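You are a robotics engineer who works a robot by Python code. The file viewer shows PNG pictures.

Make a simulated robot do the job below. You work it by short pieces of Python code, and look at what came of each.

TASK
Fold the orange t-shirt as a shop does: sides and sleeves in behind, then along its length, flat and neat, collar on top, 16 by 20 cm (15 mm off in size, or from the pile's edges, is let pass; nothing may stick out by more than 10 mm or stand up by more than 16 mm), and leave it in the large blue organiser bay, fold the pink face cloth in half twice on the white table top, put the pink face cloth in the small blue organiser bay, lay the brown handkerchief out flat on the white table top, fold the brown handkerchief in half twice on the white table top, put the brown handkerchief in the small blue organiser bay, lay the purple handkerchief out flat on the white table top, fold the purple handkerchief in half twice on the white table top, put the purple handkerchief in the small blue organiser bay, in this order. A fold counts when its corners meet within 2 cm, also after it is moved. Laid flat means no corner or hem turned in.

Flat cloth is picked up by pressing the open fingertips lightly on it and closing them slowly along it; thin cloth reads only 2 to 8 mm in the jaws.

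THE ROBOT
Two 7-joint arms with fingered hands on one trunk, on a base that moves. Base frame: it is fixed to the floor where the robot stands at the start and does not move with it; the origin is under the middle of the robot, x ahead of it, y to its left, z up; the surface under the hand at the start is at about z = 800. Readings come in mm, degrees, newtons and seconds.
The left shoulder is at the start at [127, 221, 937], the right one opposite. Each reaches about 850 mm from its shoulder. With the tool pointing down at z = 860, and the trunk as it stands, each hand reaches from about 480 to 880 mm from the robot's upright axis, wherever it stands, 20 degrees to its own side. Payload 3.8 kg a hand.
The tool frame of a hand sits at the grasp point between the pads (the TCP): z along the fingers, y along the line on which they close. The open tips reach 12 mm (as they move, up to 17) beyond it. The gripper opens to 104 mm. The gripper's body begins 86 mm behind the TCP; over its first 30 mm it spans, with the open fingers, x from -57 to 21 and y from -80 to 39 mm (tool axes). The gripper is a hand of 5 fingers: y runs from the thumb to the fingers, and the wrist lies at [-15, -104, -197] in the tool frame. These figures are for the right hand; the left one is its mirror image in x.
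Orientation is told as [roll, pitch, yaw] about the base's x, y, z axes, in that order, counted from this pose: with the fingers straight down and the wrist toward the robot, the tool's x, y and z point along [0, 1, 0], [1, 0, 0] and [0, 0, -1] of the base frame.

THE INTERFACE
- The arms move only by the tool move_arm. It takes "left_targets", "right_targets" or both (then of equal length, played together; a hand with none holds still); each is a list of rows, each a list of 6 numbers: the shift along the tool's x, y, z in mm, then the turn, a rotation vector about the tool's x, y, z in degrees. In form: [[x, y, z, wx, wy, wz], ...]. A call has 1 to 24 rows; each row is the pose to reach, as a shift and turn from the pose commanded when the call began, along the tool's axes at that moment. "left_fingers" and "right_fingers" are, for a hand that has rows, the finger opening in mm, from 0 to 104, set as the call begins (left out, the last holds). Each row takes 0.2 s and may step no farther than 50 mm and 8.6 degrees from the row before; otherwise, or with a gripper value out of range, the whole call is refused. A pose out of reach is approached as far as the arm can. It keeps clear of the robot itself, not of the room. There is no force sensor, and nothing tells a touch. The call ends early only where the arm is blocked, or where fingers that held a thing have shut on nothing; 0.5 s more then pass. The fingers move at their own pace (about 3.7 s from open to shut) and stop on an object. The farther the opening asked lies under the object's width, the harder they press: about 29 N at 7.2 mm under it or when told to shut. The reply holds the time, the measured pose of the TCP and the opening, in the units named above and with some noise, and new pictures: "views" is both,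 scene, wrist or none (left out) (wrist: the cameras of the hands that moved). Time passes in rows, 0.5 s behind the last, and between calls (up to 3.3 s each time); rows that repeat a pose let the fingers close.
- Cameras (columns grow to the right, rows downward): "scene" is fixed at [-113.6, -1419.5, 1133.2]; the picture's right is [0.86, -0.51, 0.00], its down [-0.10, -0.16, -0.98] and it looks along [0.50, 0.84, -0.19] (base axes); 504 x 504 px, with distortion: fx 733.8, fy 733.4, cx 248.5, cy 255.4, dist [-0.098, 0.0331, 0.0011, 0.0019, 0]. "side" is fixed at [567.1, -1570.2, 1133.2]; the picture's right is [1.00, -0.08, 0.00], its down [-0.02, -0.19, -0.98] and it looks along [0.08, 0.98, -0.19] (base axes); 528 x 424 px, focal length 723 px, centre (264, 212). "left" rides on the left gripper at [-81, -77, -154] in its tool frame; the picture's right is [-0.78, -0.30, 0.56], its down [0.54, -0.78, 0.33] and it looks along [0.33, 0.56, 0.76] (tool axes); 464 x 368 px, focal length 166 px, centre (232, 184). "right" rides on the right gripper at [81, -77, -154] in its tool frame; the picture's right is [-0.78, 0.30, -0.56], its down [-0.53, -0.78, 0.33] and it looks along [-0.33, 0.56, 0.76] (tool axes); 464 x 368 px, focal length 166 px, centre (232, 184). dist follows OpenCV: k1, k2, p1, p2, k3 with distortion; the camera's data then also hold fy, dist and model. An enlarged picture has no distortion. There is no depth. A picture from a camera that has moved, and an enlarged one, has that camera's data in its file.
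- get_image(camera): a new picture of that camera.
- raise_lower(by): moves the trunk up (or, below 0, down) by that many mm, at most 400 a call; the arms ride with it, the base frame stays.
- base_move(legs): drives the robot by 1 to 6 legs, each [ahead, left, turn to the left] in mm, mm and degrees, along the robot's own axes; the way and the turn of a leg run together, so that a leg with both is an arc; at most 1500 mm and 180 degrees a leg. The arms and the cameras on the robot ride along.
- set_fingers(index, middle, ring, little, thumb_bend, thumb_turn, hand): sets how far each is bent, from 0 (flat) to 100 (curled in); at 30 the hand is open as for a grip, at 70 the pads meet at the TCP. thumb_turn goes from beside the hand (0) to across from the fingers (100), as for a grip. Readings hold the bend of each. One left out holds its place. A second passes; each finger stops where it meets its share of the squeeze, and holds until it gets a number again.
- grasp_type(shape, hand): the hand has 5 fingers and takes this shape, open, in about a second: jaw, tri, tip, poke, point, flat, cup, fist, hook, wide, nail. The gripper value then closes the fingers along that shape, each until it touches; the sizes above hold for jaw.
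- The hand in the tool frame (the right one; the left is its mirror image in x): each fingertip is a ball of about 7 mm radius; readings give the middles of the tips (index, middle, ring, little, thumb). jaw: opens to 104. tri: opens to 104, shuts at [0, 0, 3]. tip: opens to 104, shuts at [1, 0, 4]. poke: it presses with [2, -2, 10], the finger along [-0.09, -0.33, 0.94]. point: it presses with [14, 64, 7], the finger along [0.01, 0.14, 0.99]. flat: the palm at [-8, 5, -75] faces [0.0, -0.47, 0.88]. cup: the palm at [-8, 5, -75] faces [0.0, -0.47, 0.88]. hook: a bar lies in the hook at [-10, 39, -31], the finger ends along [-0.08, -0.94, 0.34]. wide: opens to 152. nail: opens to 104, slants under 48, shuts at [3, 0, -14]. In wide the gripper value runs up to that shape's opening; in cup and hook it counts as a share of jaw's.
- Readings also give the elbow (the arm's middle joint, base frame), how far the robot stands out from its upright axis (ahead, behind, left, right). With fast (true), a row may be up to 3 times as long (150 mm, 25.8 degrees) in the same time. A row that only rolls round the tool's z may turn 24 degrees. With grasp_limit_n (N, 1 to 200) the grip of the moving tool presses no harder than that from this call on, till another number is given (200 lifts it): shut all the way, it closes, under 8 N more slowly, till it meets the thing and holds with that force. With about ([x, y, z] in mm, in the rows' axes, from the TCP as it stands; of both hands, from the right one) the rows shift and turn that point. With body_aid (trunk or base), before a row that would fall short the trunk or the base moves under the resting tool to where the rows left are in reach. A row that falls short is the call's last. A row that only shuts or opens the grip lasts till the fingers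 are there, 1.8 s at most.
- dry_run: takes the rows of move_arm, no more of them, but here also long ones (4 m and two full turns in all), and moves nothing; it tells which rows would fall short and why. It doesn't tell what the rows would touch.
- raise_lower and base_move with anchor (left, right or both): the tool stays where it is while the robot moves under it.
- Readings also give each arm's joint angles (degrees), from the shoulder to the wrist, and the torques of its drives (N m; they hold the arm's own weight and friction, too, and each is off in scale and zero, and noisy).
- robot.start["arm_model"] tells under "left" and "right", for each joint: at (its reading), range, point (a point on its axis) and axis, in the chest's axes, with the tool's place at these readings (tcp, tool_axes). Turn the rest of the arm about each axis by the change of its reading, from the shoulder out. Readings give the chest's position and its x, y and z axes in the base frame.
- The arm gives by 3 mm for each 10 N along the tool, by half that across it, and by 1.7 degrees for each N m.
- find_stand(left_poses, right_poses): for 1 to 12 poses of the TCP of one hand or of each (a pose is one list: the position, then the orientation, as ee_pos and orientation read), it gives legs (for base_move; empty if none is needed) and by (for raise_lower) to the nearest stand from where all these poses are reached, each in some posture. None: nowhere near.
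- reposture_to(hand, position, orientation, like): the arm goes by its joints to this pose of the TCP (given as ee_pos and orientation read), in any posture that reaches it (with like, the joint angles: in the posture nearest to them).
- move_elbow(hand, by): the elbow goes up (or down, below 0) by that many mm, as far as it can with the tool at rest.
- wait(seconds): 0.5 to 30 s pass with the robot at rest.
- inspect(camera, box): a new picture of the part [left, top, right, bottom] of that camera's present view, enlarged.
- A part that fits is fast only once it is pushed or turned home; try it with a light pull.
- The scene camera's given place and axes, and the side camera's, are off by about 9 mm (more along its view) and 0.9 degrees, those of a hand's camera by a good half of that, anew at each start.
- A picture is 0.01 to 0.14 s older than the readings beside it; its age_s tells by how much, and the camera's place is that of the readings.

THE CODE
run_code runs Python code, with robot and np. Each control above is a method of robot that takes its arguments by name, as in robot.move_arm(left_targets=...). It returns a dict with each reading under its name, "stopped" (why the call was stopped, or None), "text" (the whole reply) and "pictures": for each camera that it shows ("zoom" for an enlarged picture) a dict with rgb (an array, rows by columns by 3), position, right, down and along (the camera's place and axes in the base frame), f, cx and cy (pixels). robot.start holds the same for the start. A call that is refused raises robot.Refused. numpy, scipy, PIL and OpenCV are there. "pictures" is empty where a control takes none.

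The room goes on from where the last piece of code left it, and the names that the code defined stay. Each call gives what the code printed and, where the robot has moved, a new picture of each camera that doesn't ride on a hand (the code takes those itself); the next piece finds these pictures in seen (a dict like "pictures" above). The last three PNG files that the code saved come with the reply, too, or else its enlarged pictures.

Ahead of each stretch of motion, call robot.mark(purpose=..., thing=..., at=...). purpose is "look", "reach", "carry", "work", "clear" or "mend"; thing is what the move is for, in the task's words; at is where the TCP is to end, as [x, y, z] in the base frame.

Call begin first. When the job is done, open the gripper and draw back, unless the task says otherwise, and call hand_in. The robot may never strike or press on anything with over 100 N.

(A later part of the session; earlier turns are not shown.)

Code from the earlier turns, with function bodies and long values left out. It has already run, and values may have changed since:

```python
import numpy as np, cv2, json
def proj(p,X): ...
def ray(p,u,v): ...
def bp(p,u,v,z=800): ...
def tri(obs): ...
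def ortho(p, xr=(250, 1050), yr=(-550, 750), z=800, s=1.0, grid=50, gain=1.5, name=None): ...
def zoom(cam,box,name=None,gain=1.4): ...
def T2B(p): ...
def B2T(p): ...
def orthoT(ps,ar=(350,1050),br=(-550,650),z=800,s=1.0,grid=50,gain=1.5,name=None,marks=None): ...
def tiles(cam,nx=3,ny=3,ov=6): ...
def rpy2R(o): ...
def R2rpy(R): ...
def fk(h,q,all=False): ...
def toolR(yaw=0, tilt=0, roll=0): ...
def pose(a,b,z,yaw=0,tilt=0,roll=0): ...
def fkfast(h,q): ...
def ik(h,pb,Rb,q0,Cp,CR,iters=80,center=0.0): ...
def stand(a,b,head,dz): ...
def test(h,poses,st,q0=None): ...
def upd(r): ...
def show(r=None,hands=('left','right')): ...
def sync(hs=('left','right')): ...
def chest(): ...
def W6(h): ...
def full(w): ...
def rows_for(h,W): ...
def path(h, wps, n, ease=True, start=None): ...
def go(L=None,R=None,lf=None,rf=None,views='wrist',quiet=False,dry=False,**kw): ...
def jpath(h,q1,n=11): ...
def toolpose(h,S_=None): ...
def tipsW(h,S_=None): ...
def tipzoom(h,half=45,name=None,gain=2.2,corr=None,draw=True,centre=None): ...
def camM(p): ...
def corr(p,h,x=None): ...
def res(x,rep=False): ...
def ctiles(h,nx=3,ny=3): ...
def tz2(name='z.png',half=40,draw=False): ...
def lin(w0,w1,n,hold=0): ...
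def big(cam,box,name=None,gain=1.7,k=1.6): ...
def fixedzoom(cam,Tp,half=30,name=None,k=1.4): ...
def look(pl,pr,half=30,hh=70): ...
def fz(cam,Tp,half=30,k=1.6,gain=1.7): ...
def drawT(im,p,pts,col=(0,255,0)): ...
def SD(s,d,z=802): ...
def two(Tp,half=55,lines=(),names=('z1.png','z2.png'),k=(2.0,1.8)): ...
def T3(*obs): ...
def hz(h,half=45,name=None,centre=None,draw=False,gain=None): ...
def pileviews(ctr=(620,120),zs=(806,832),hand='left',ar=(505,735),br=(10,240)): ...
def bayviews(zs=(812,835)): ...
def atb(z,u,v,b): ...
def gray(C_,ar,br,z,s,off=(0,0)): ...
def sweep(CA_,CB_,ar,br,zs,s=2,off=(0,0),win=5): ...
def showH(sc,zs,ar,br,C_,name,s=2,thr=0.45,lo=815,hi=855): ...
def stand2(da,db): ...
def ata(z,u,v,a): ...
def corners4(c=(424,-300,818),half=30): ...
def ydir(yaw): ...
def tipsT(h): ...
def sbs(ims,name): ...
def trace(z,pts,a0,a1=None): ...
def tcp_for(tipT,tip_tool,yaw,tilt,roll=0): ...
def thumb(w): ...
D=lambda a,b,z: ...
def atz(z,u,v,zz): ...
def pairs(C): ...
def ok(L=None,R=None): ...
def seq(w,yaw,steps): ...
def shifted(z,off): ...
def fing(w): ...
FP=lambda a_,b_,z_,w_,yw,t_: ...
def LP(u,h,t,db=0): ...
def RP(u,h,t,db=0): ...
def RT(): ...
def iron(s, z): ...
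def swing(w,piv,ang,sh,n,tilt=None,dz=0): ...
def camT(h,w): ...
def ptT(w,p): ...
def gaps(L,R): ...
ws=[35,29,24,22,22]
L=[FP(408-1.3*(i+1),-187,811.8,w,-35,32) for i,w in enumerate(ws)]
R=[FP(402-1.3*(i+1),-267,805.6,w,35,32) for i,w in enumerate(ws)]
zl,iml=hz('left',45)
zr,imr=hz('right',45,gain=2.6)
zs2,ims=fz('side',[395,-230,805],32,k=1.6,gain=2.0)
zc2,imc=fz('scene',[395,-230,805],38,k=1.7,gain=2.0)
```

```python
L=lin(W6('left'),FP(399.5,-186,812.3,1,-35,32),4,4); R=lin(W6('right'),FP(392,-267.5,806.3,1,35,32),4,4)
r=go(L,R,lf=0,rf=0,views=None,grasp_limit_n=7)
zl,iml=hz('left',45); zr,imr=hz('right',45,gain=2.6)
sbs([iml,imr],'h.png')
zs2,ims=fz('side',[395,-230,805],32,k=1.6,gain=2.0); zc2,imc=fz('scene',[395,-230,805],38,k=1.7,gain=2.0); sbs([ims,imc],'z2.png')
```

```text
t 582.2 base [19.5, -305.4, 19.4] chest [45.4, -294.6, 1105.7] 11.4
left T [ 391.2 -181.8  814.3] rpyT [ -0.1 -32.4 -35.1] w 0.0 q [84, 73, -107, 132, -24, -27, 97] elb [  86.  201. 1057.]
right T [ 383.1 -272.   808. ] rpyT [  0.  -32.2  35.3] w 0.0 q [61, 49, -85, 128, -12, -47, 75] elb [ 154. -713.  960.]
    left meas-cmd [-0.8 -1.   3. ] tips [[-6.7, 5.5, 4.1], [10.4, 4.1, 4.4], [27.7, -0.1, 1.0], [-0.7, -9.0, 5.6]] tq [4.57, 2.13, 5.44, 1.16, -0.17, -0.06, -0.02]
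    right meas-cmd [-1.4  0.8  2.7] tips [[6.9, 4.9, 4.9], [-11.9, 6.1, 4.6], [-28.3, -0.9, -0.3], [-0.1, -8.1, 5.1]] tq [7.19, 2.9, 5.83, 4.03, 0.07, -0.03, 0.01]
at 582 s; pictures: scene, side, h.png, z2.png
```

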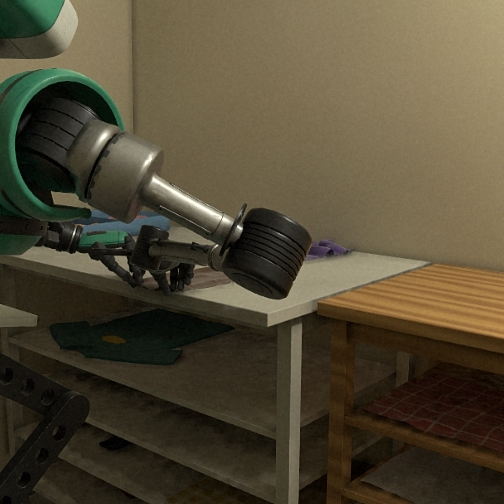

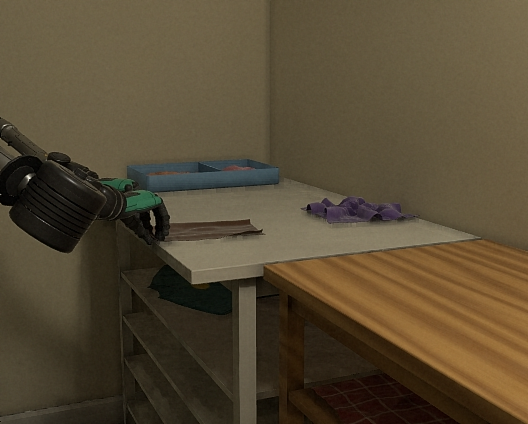

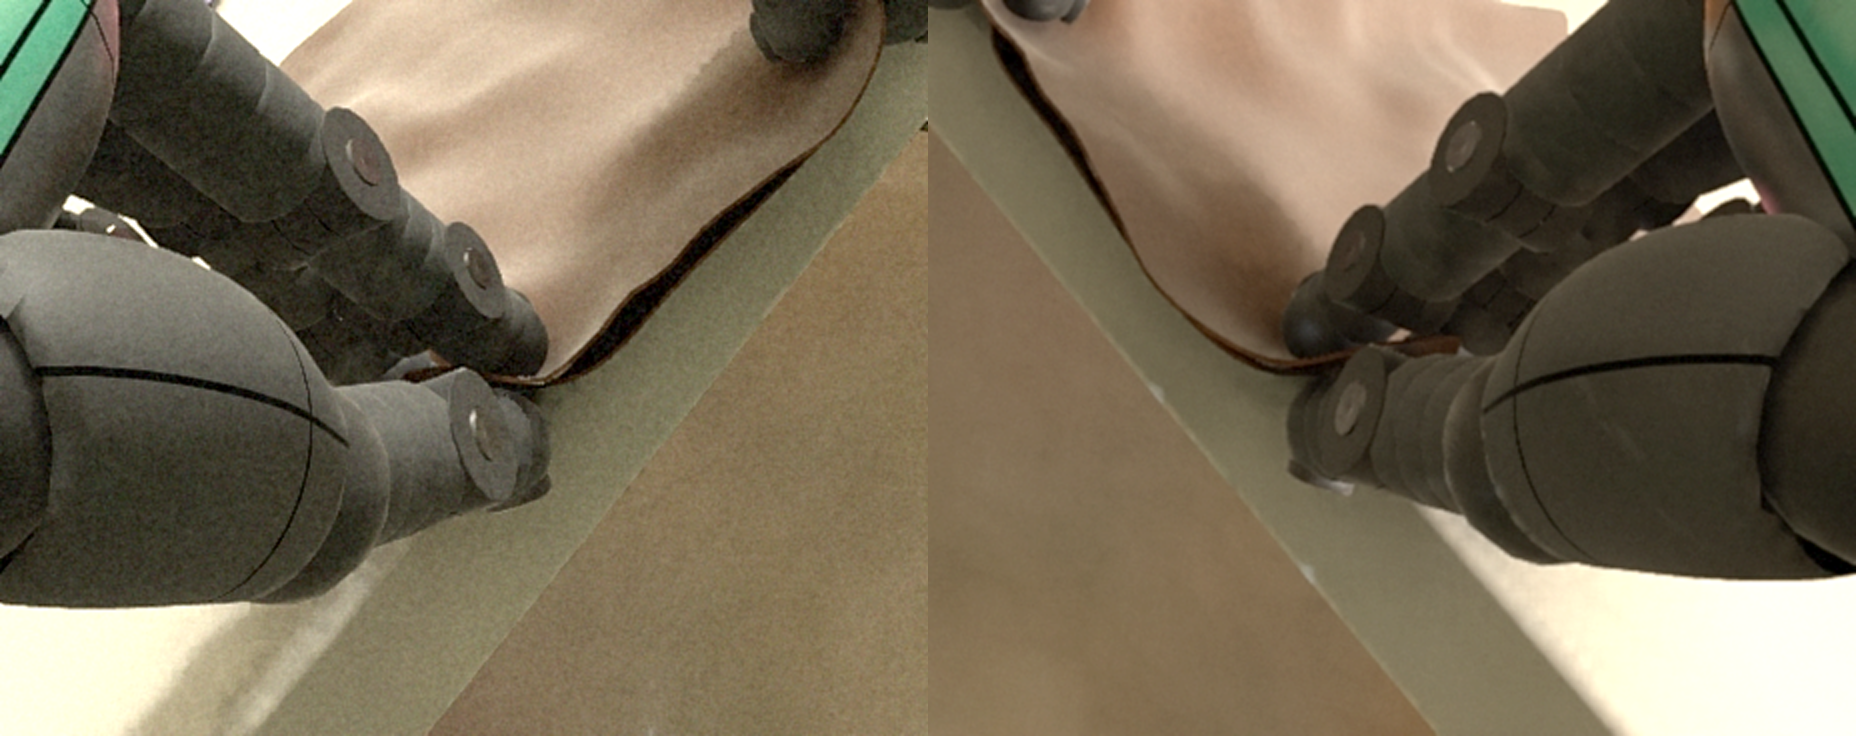

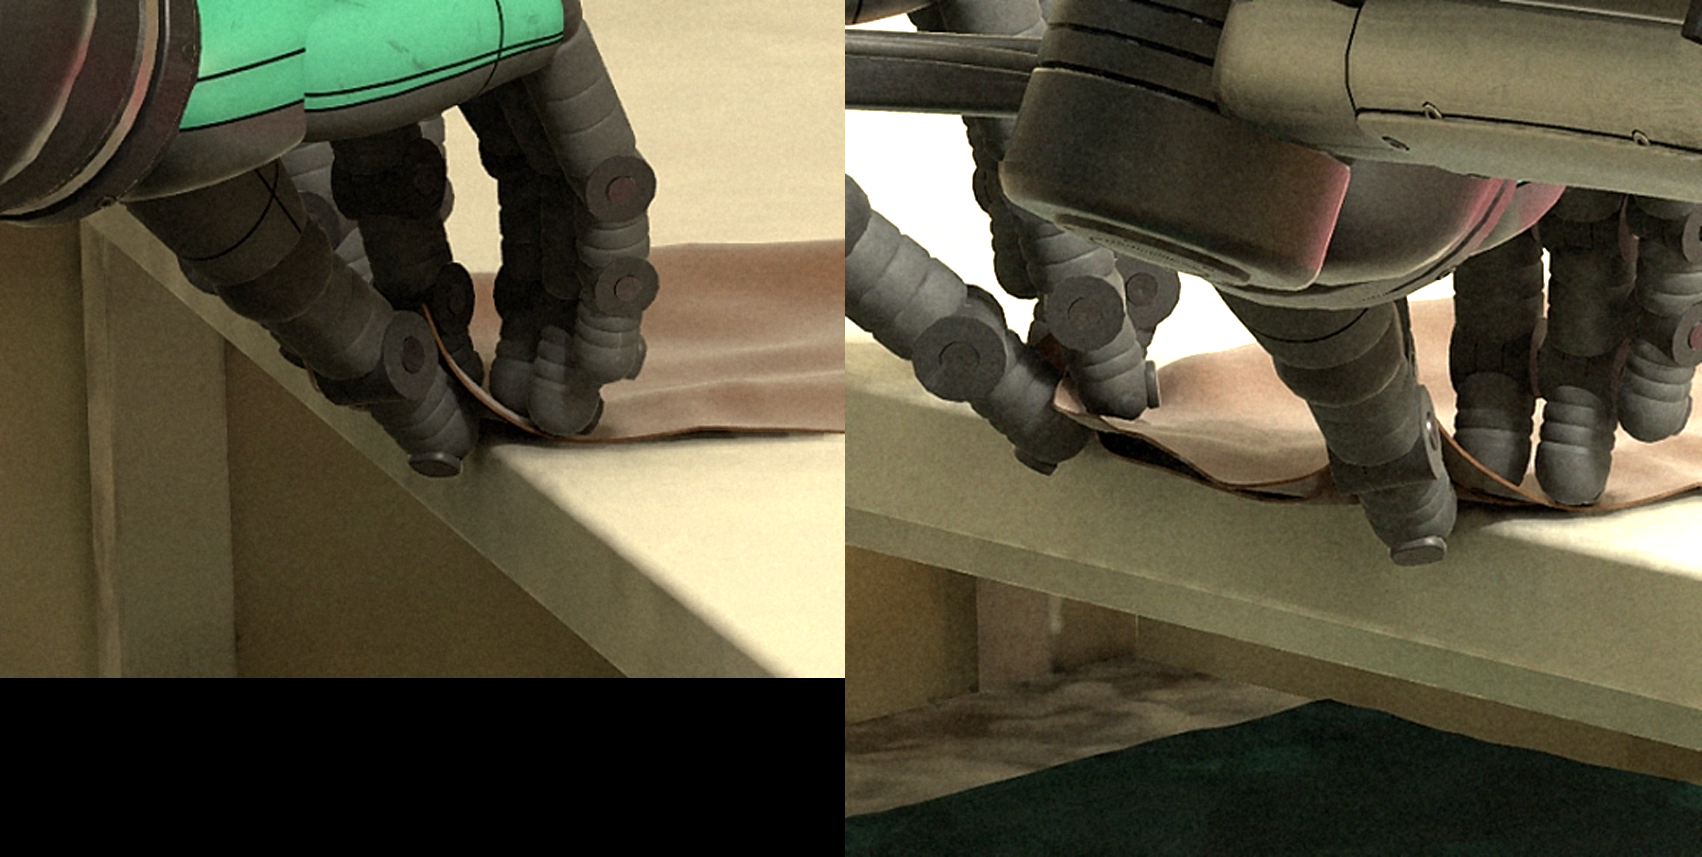

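```python
robot.mark(purpose='work',thing='brown handkerchief',at=list(T2B([405,-228,1052])))
def pair(a,z,t,k=1.0,bl=-181.5,br=-272.5,yw=35): return [a+4,bl,z+3+2.5*k,-yw,t,0],[a-4,br,z-3-2.5*k,yw,t,0]
PP=[pair(389,826,32,0),pair(400,880,30,0.4),pair(412,960,27,0.8),pair(412,1020,25),pair(405,1056,25)]
L=path('left',[p[0] for p in PP],18); R=path('right',[p[1] for p in PP],18)
print(ok(L,R),min(gaps(L,R)))
r=go(L,R,views=None)
zs,zc=two([420,-228,930],85)
```

```text
(True, 'every row is in reach\nleft fingertips at the last pose, as now bent (base frame): [[450.0, -47.0, 1059.0], [454.0, -30.0, 1059.0], [453.0, -13.0, 1061.0], [454.') 60
t 586.4 base [19.5, -305.4, 19.4] chest [46.1, -294.3, 1105.5] 11.4
left T [ 408.1 -181.7 1062.6] rpyT [  0.2 -25.2 -35.1] w 0.0 q [138, 73, -108, 133, 75, -40, 39] elb [  80.  200. 1158.]
right T [ 399.5 -272.  1051.3] rpyT [ -0.3 -25.3  35.3] w 0.0 q [98, 45, -69, 131, 50, -66, 56] elb [ 216. -700. 1094.]
    left meas-cmd [-0.9 -0.2  1.1] tips [[-6.7, 5.5, 4.1], [11.1, 1.8, 5.3], [27.7, -0.1, 1.0], [0.6, -7.9, 4.6]] tq [5.92, -2.52, 8.79, -1.99, -0.74, 0.58, 0.0]
    right meas-cmd [-1.5  0.5  0.8] tips [[6.9, 4.9, 4.9], [-11.4, 3.5, 3.9], [-28.3, -0.9, -0.3], [-0.4, -7.0, 5.1]] tq [9.67, 2.0, 9.49, -1.36, -1.07, 0.72, -0.02]
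at 587 s; pictures: scene, side, z1.png, z2.png
```

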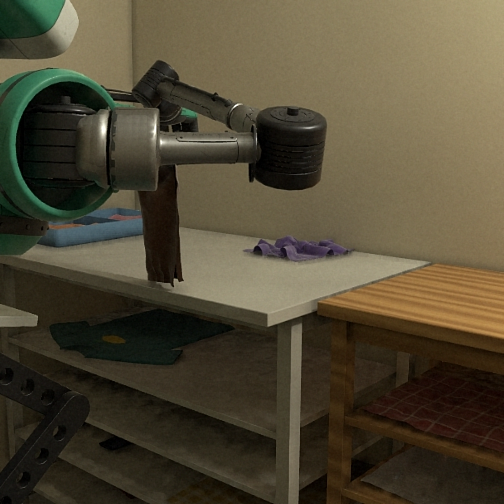

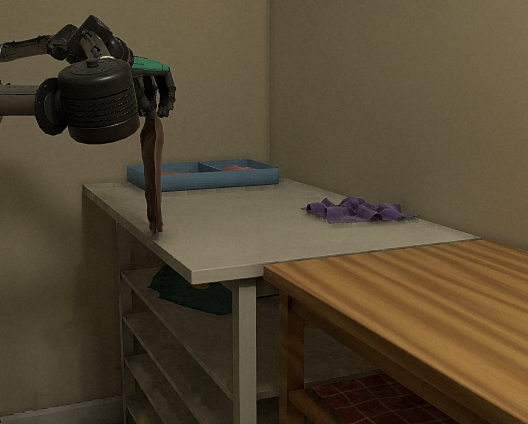

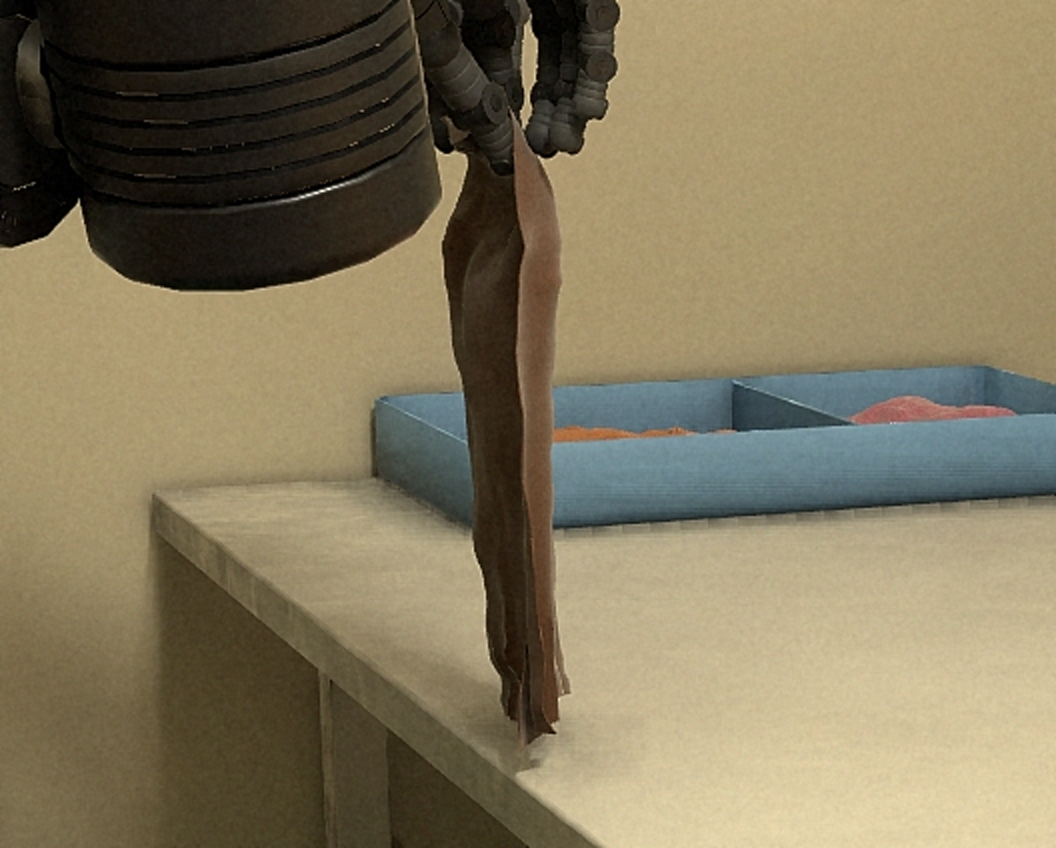

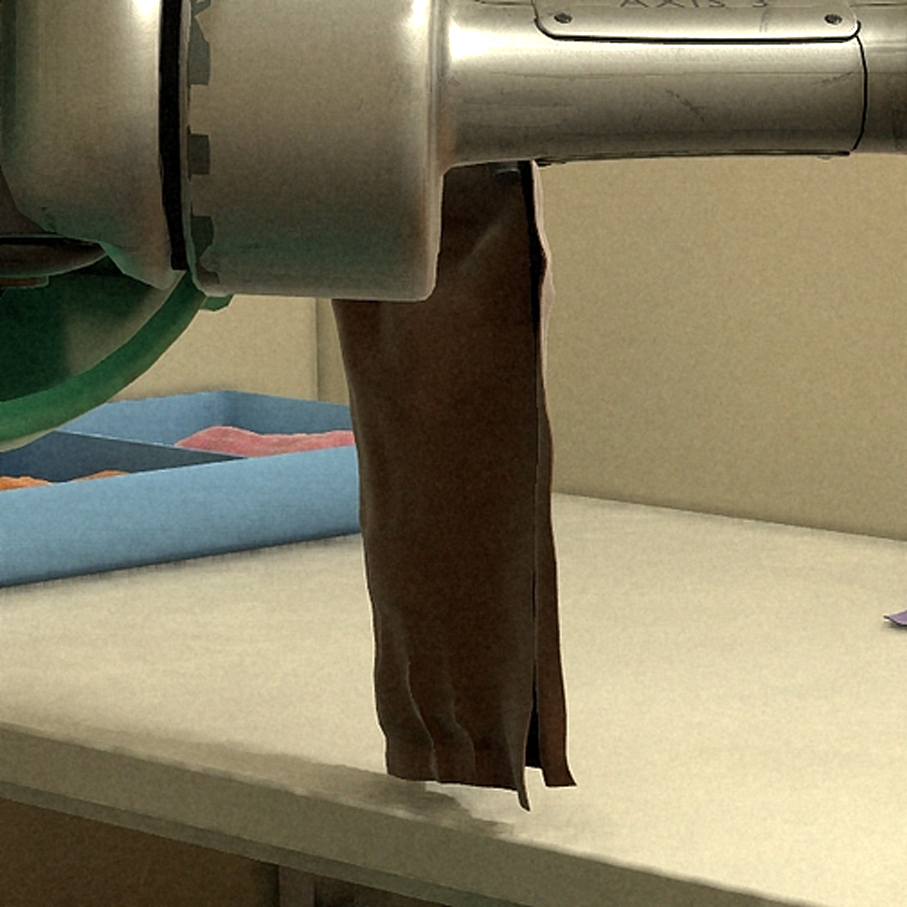

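```python
T3((zs,523,748),(zc,528,808)); T3((zs,569,692),(zc,576,785)); T3((zs,555,733),(zc,576,785)); T3((zs,505,712),(zc,387,773))
zs2,ims=fz('side',[410,-228,830],26,k=1.6,gain=2.3); zc2,imc=fz('scene',[410,-228,830],30,k=1.5,gain=2.6); sbs([ims,imc],'z2.png'); print(ims.shape)
zl,iml=hz('left',130); zr,imr=hz('right',130,gain=2.6); sbs([iml,imr],'h.png')
```

```text
[ 396.9 -286.5  808.5] [array([-0.2,  0.1]), array([ 0.3, -0.3])]
[ 413.7 -294.6  823.6] [array([-1.3, 19.6]), array([ -0.4, -21.4])]
[ 405.8 -302.9  817.7] [array([-0.1, -1.1]), array([0.3, 1. ])]
[ 416.3 -186.8  802.7] [array([-0.1, -2. ]), array([0.4, 2. ])]
(678, 845, 3)
at 587 s; pictures: z2.png, h.png
```

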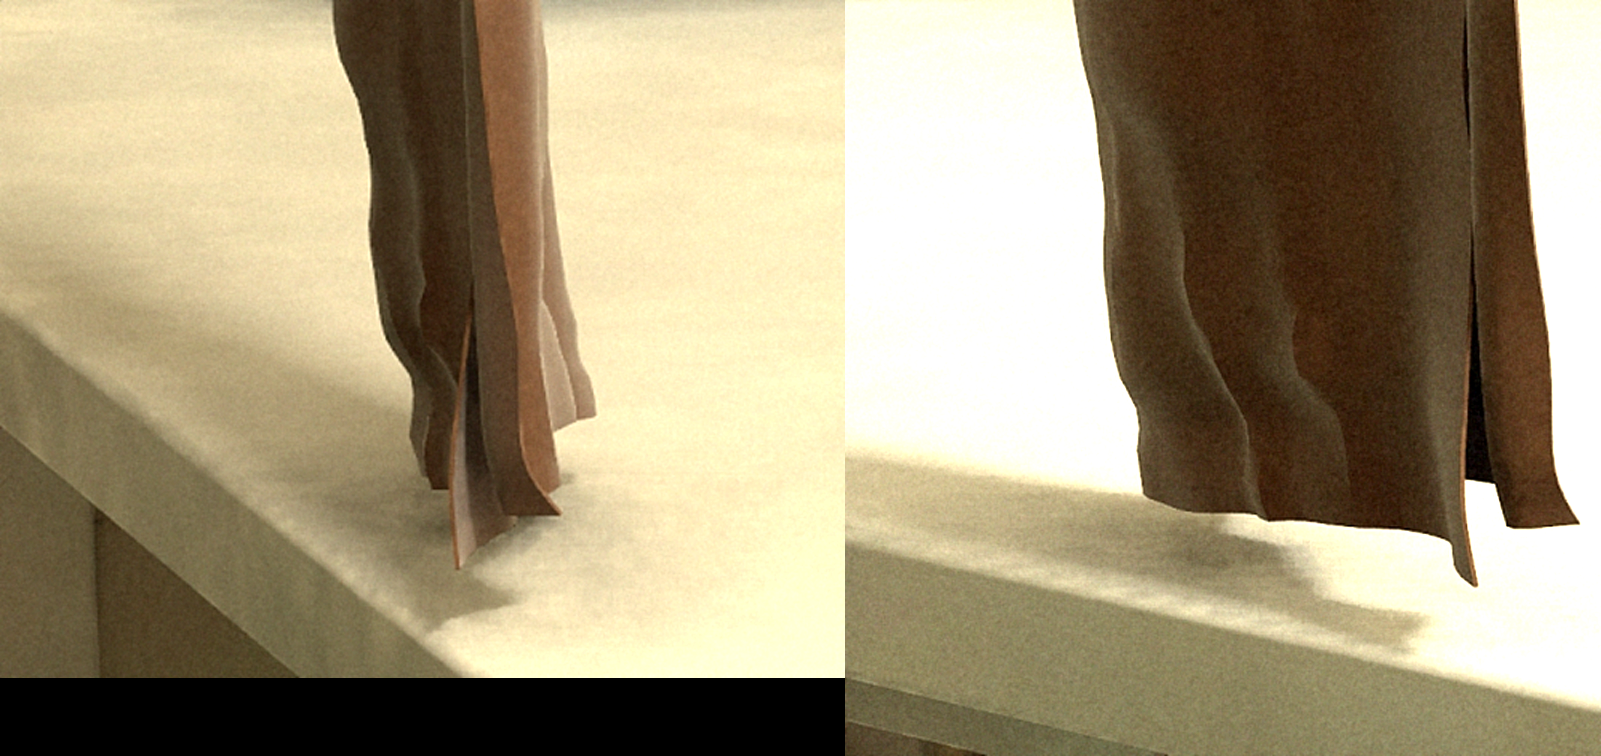

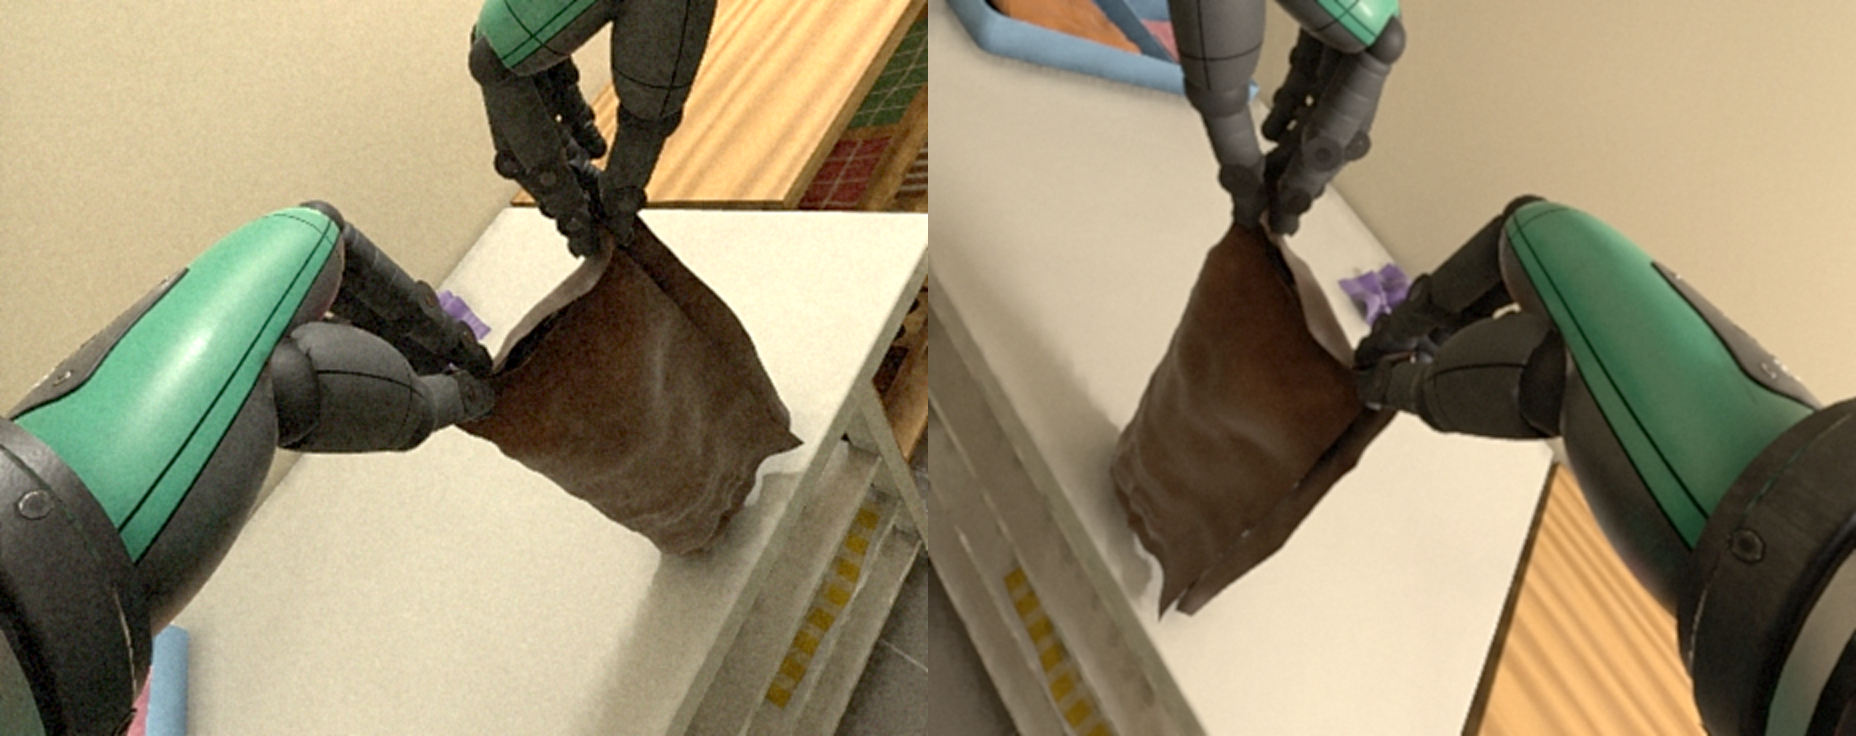

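```python
robot.mark(purpose='work',thing='brown handkerchief',at=list(T2B([605,-228,903])))
PP=[pair(440,1035,24),pair(492,992,23),pair(550,943,21),pair(590,914,20),pair(606,905,20)]
L=path('left',[p[0] for p in PP],16); R=path('right',[p[1] for p in PP],16)
print(ok(L,R),min(gaps(L,R)))
r=go(L,R,views=None)
zs,zc=two([520,-228,850],62)
```

```text
(True, 'every row is in reach\nleft fingertips at the last pose, as now bent (base frame): [[640.0, 19.0, 908.0], [642.0, 36.0, 907.0], [644.0, 53.0, 910.0], [645.0, 68.') 55
t 591.1 base [19.5, -305.4, 19.4] chest [46.3, -294.0, 1105.2] 11.4
left T [ 609.2 -181.9  911.5] rpyT [  0.  -20.3 -34.8] w 0.0 q [114, 42, -115, 85, 89, -18, 14] elb [ 216.  105. 1139.]
right T [ 601.  -272.   900.2] rpyT [ -0.  -19.9  35.1] w 0.0 q [88, 28, -79, 82, 54, -40, 29] elb [ 254. -625. 1041.]
    left meas-cmd [-0.8 -0.4  1. ] tips [[-6.7, 5.5, 4.1], [11.1, 1.8, 5.3], [27.7, -0.1, 1.0], [0.6, -7.9, 4.6]] tq [10.83, -1.03, 10.17, -1.75, -0.08, 0.75, -0.06]
    right meas-cmd [-1.   0.5  0.7] tips [[6.9, 4.9, 4.9], [-11.4, 3.5, 3.9], [-28.3, -0.9, -0.3], [-0.8, -5.6, 5.4]] tq [14.35, 1.61, 11.12, 1.35, -0.33, 0.94, -0.03]
at 591 s; pictures: scene, side, z1.png, z2.png
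```

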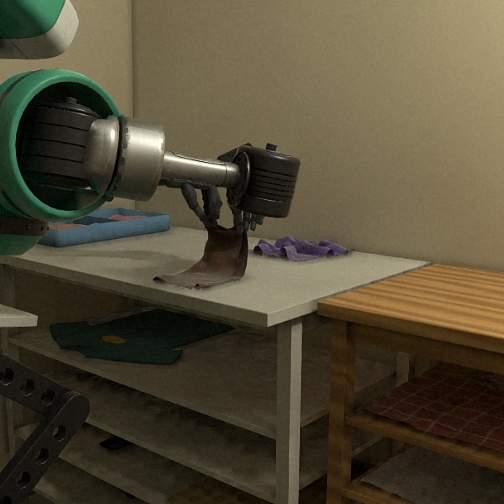

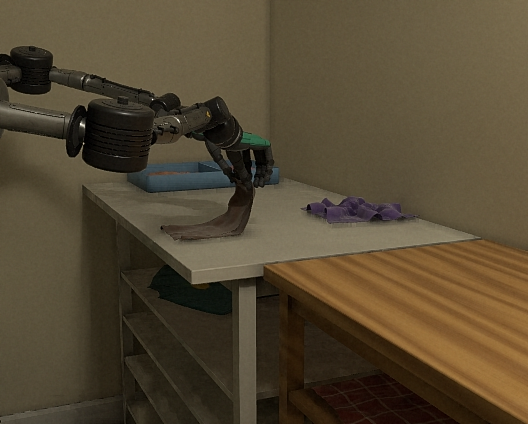

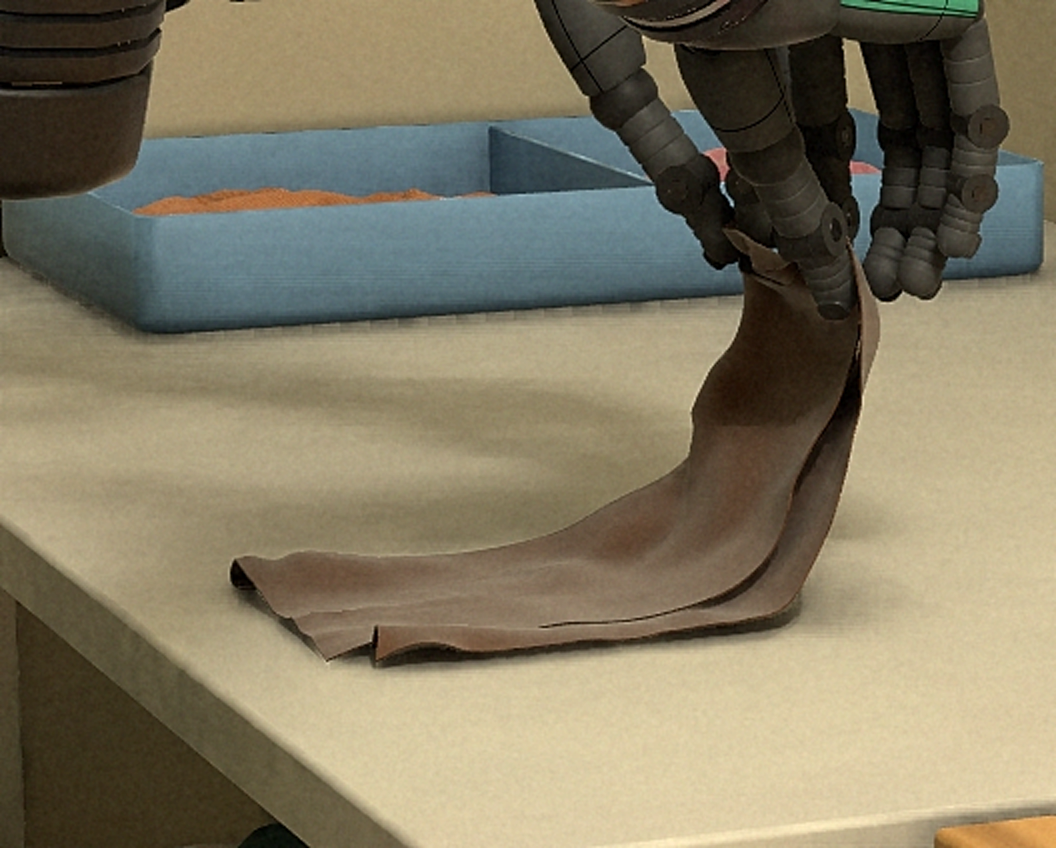

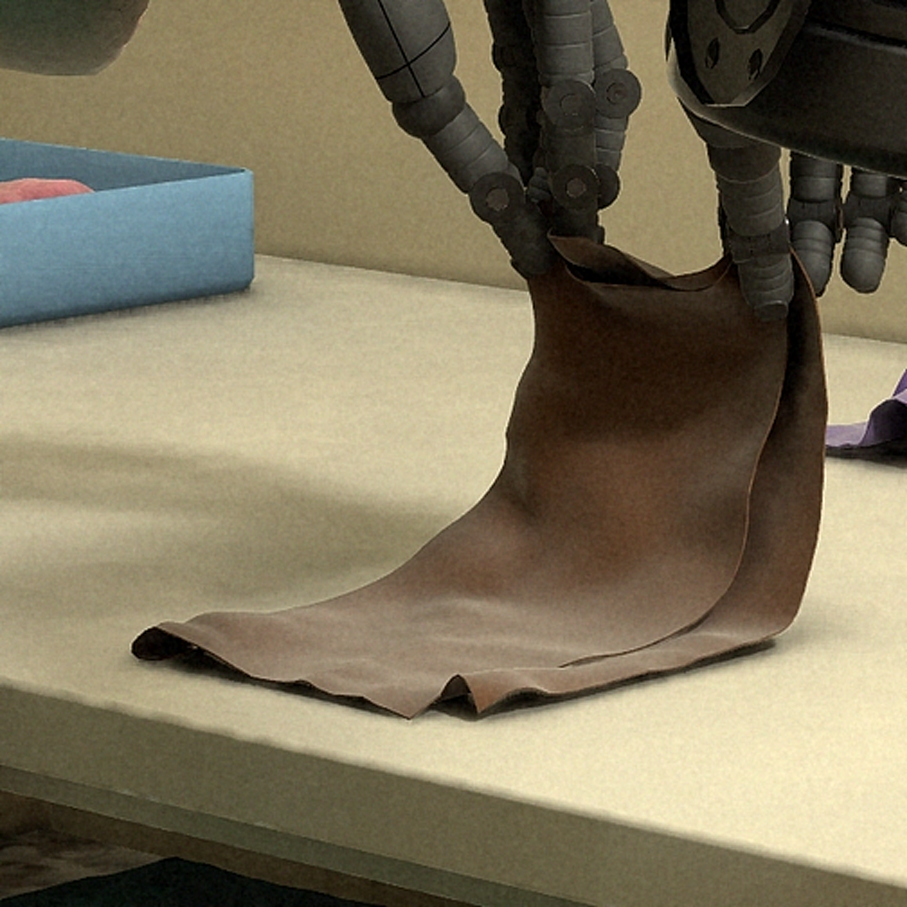

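```python
print('B inner'); Bc=T3((zs,329,660),(zc,408,717)); print('A outer'); Ac=T3((zs,376,661),(zc,478,713)); print('ridge'); T3((zs,377,626),(zc,458,676))
print('loop'); Lc=T3((zs,231,573),(zc,133,648))
print('right side'); T3((zs,795,603),(zc,790,625)); T3((zs,620,620),(zc,610,655))
print('held outer corner'); T3((zs,848,235),(zc,790,243))
print('thumb R',); T3((zs,833,297),(zc,768,296)); print(np.round(tipsT('right')[4],1))
print('thumb L',); T3((zs,722,246),(zc,533,254)); print(np.round(tipsT('left')[4],1))
tl=ctiles('left'); tr=ctiles('right')
oa=orthoT(tl,(390,620),(-350,-140),807,3.2,20,2.4); ob=orthoT(tr,(390,620),(-350,-140),801,3.2,20,2.2)
sbs([oa,ob],'o.png')
zl,iml=hz('left',60); zr,imr=hz('right',60,gain=2.6); sbs([iml,imr],'h.png')
```

```text
B inner
[ 432.1 -296.   798.2] [array([-0.2, -1.5]), array([0.5, 1.4])]
A outer
[ 441.  -313.9  800.7] [array([-0.2, -1. ]), array([0.4, 0.8])]
ridge
[ 445.1 -302.3  808.5] [array([-0.2, -1.2]), array([0.5, 1. ])]
loop
[ 434.4 -182.5  801. ] [array([-0.3,  1.3]), array([ 0.3, -1.6])]
right side
[ 575.1 -309.3  803.6] [array([-0.3,  2.6]), array([ 0.2, -2.9])]
[ 528.8 -280.9  797.5] [array([-0.2,  0.4]), array([ 0.4, -0.6])]
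held outer corner
[ 603.9 -283.6  910.7] [array([-0.3,  4.6]), array([ 0.2, -5. ])]
thumb R
[ 601.5 -277.3  892.7] [array([-0.2, -1.6]), array([0.5, 1.5])]
[ 598.6 -274.6  893.2]
thumb L
[ 602.6 -180.4  895.4] [array([-0.2, -1.5]), array([0.5, 1.5])]
[ 604.7 -178.1  904.4]
at 591 s; pictures: o.png, h.png
```

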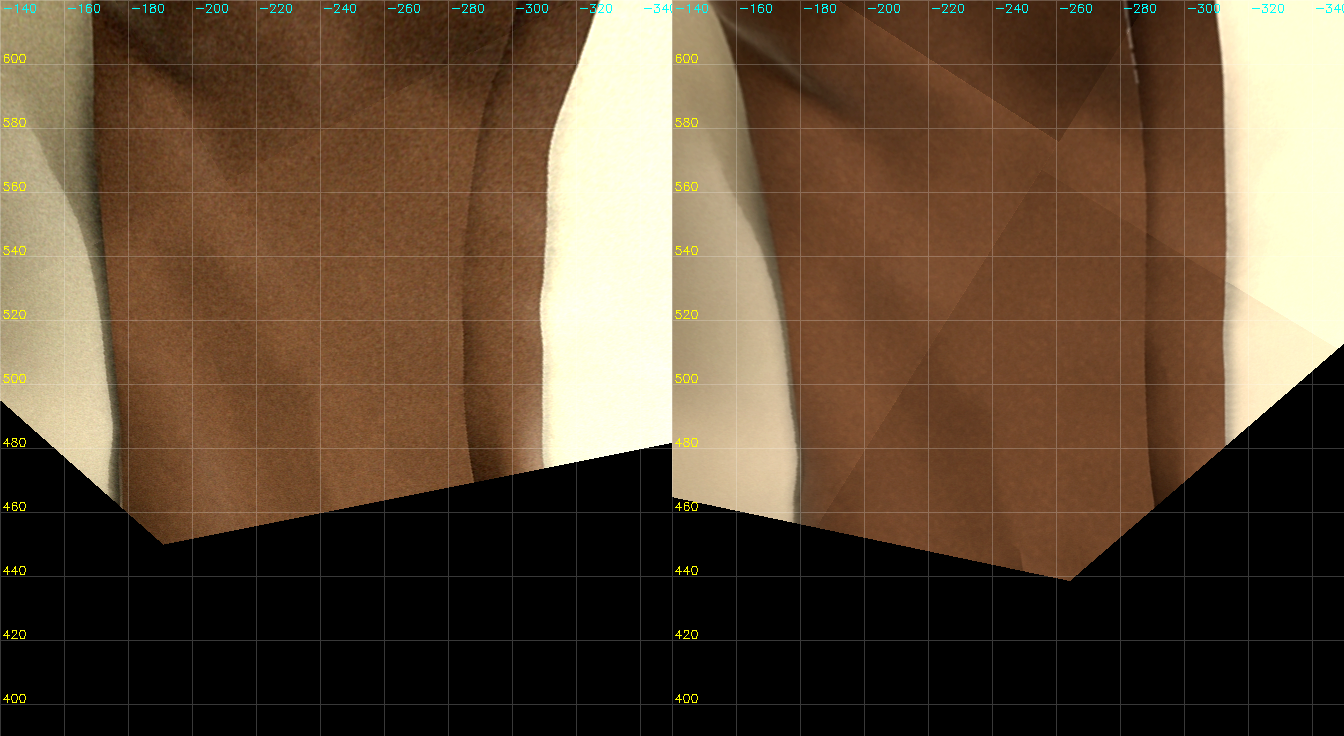

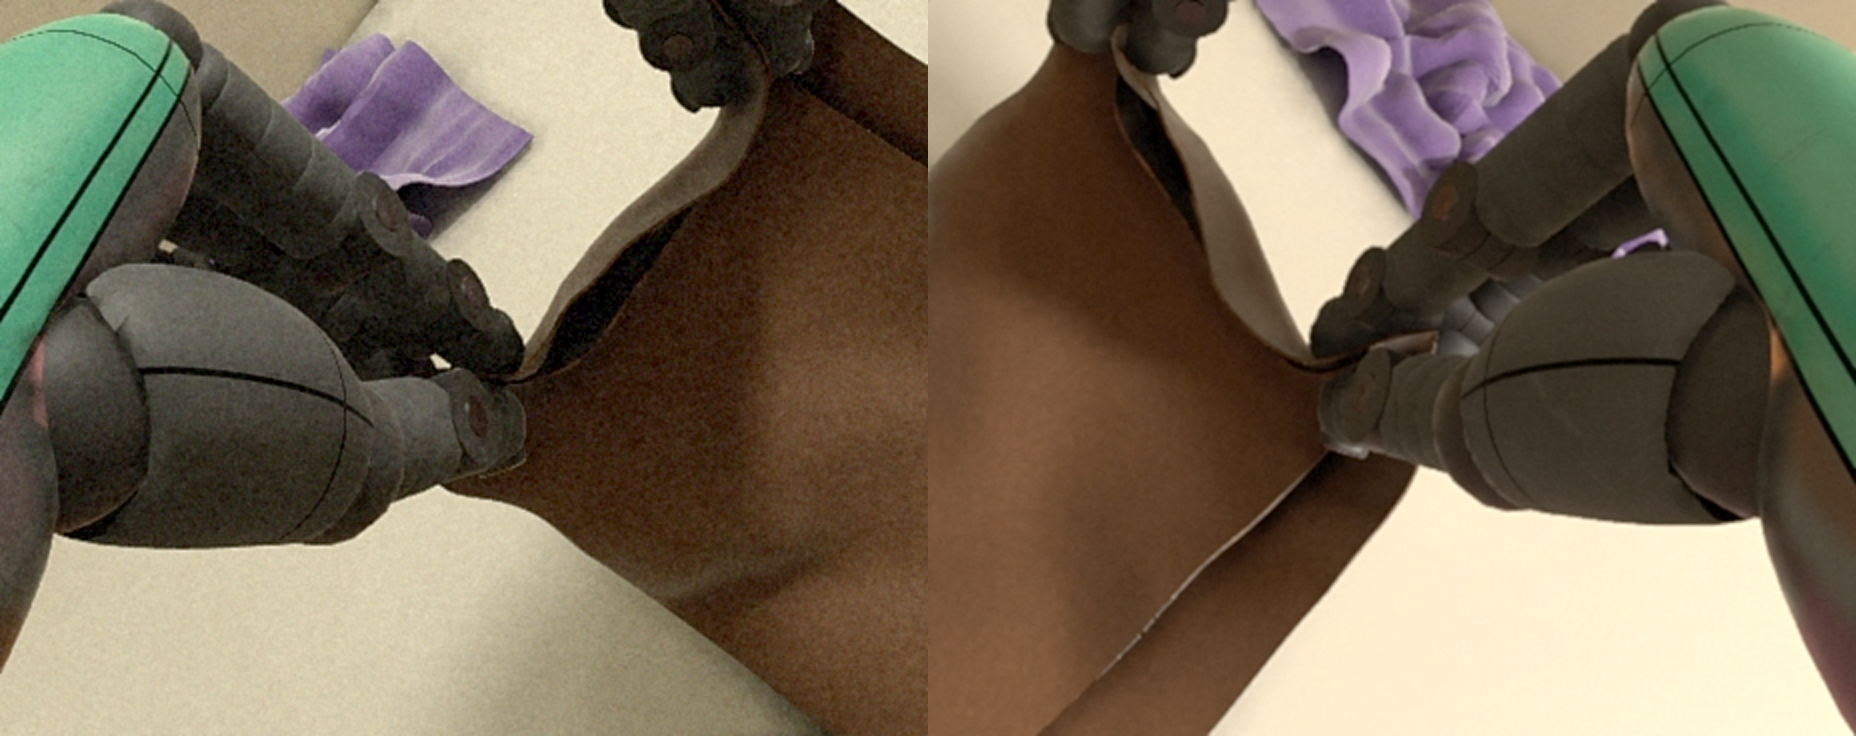

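```python
robot.mark(purpose='work',thing='brown handkerchief',at=list(T2B([484,-234,852])))
def pr2(a,h,t,f,yw=35): return [a+1,-181.5-6.5*f,804.5+h+3,-yw,t,0],[a,-272.5-8*f,798.5+h+3,yw,t,0]
PP=[pr2(574,100,20,0.25),pr2(544,93,20,0.5),pr2(514,74,20,0.75),pr2(484,50,20,1)]
L=path('left',[p[0] for p in PP],14); R=path('right',[p[1] for p in PP],14)
print(ok(L,R),min(gaps(L,R)))
r=go(L,R,views=None)
zs,zc=two([500,-240,825],48)
zl,iml=hz('left',90); zr,imr=hz('right',90,gain=2.6); sbs([iml,imr],'h.png')
```

```text
(True, 'every row is in reach\nleft fingertips at the last pose, as now bent (base frame): [[524.0, -28.0, 855.0], [526.0, -11.0, 854.0], [528.0, 6.0, 857.0], [529.0, 21') 55
t 594.5 base [19.5, -305.4, 19.4] chest [46.7, -293.9, 1103.0] 11.6
left T [ 484.5 -188.2  858. ] rpyT [ -0.1 -20.1 -35. ] w 0.0 q [107, 59, -111, 116, 40, -26, 54] elb [ 159.  165. 1101.]
right T [ 483.1 -280.1  852.2] rpyT [  0.1 -19.9  35.1] w 0.0 q [79, 41, -80, 111, 32, -46, 50] elb [ 212. -683. 1007.]
    left meas-cmd [-0.5 -0.2  0.5] tips [[-6.7, 5.5, 4.1], [11.1, 1.8, 5.3], [27.7, -0.1, 1.0], [0.6, -7.9, 4.6]] tq [8.32, -0.67, 10.21, -0.09, -0.67, 0.25, 0.03]
    right meas-cmd [-0.9  0.4  0.7] tips [[6.9, 4.9, 4.9], [-11.4, 3.5, 3.9], [-28.3, -0.9, -0.3], [-0.8, -5.6, 5.4]] tq [11.31, 1.95, 10.0, 2.27, -0.75, 0.72, 0.03]
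at 594 s; pictures: scene, side, z1.png, z2.png, h.png
```

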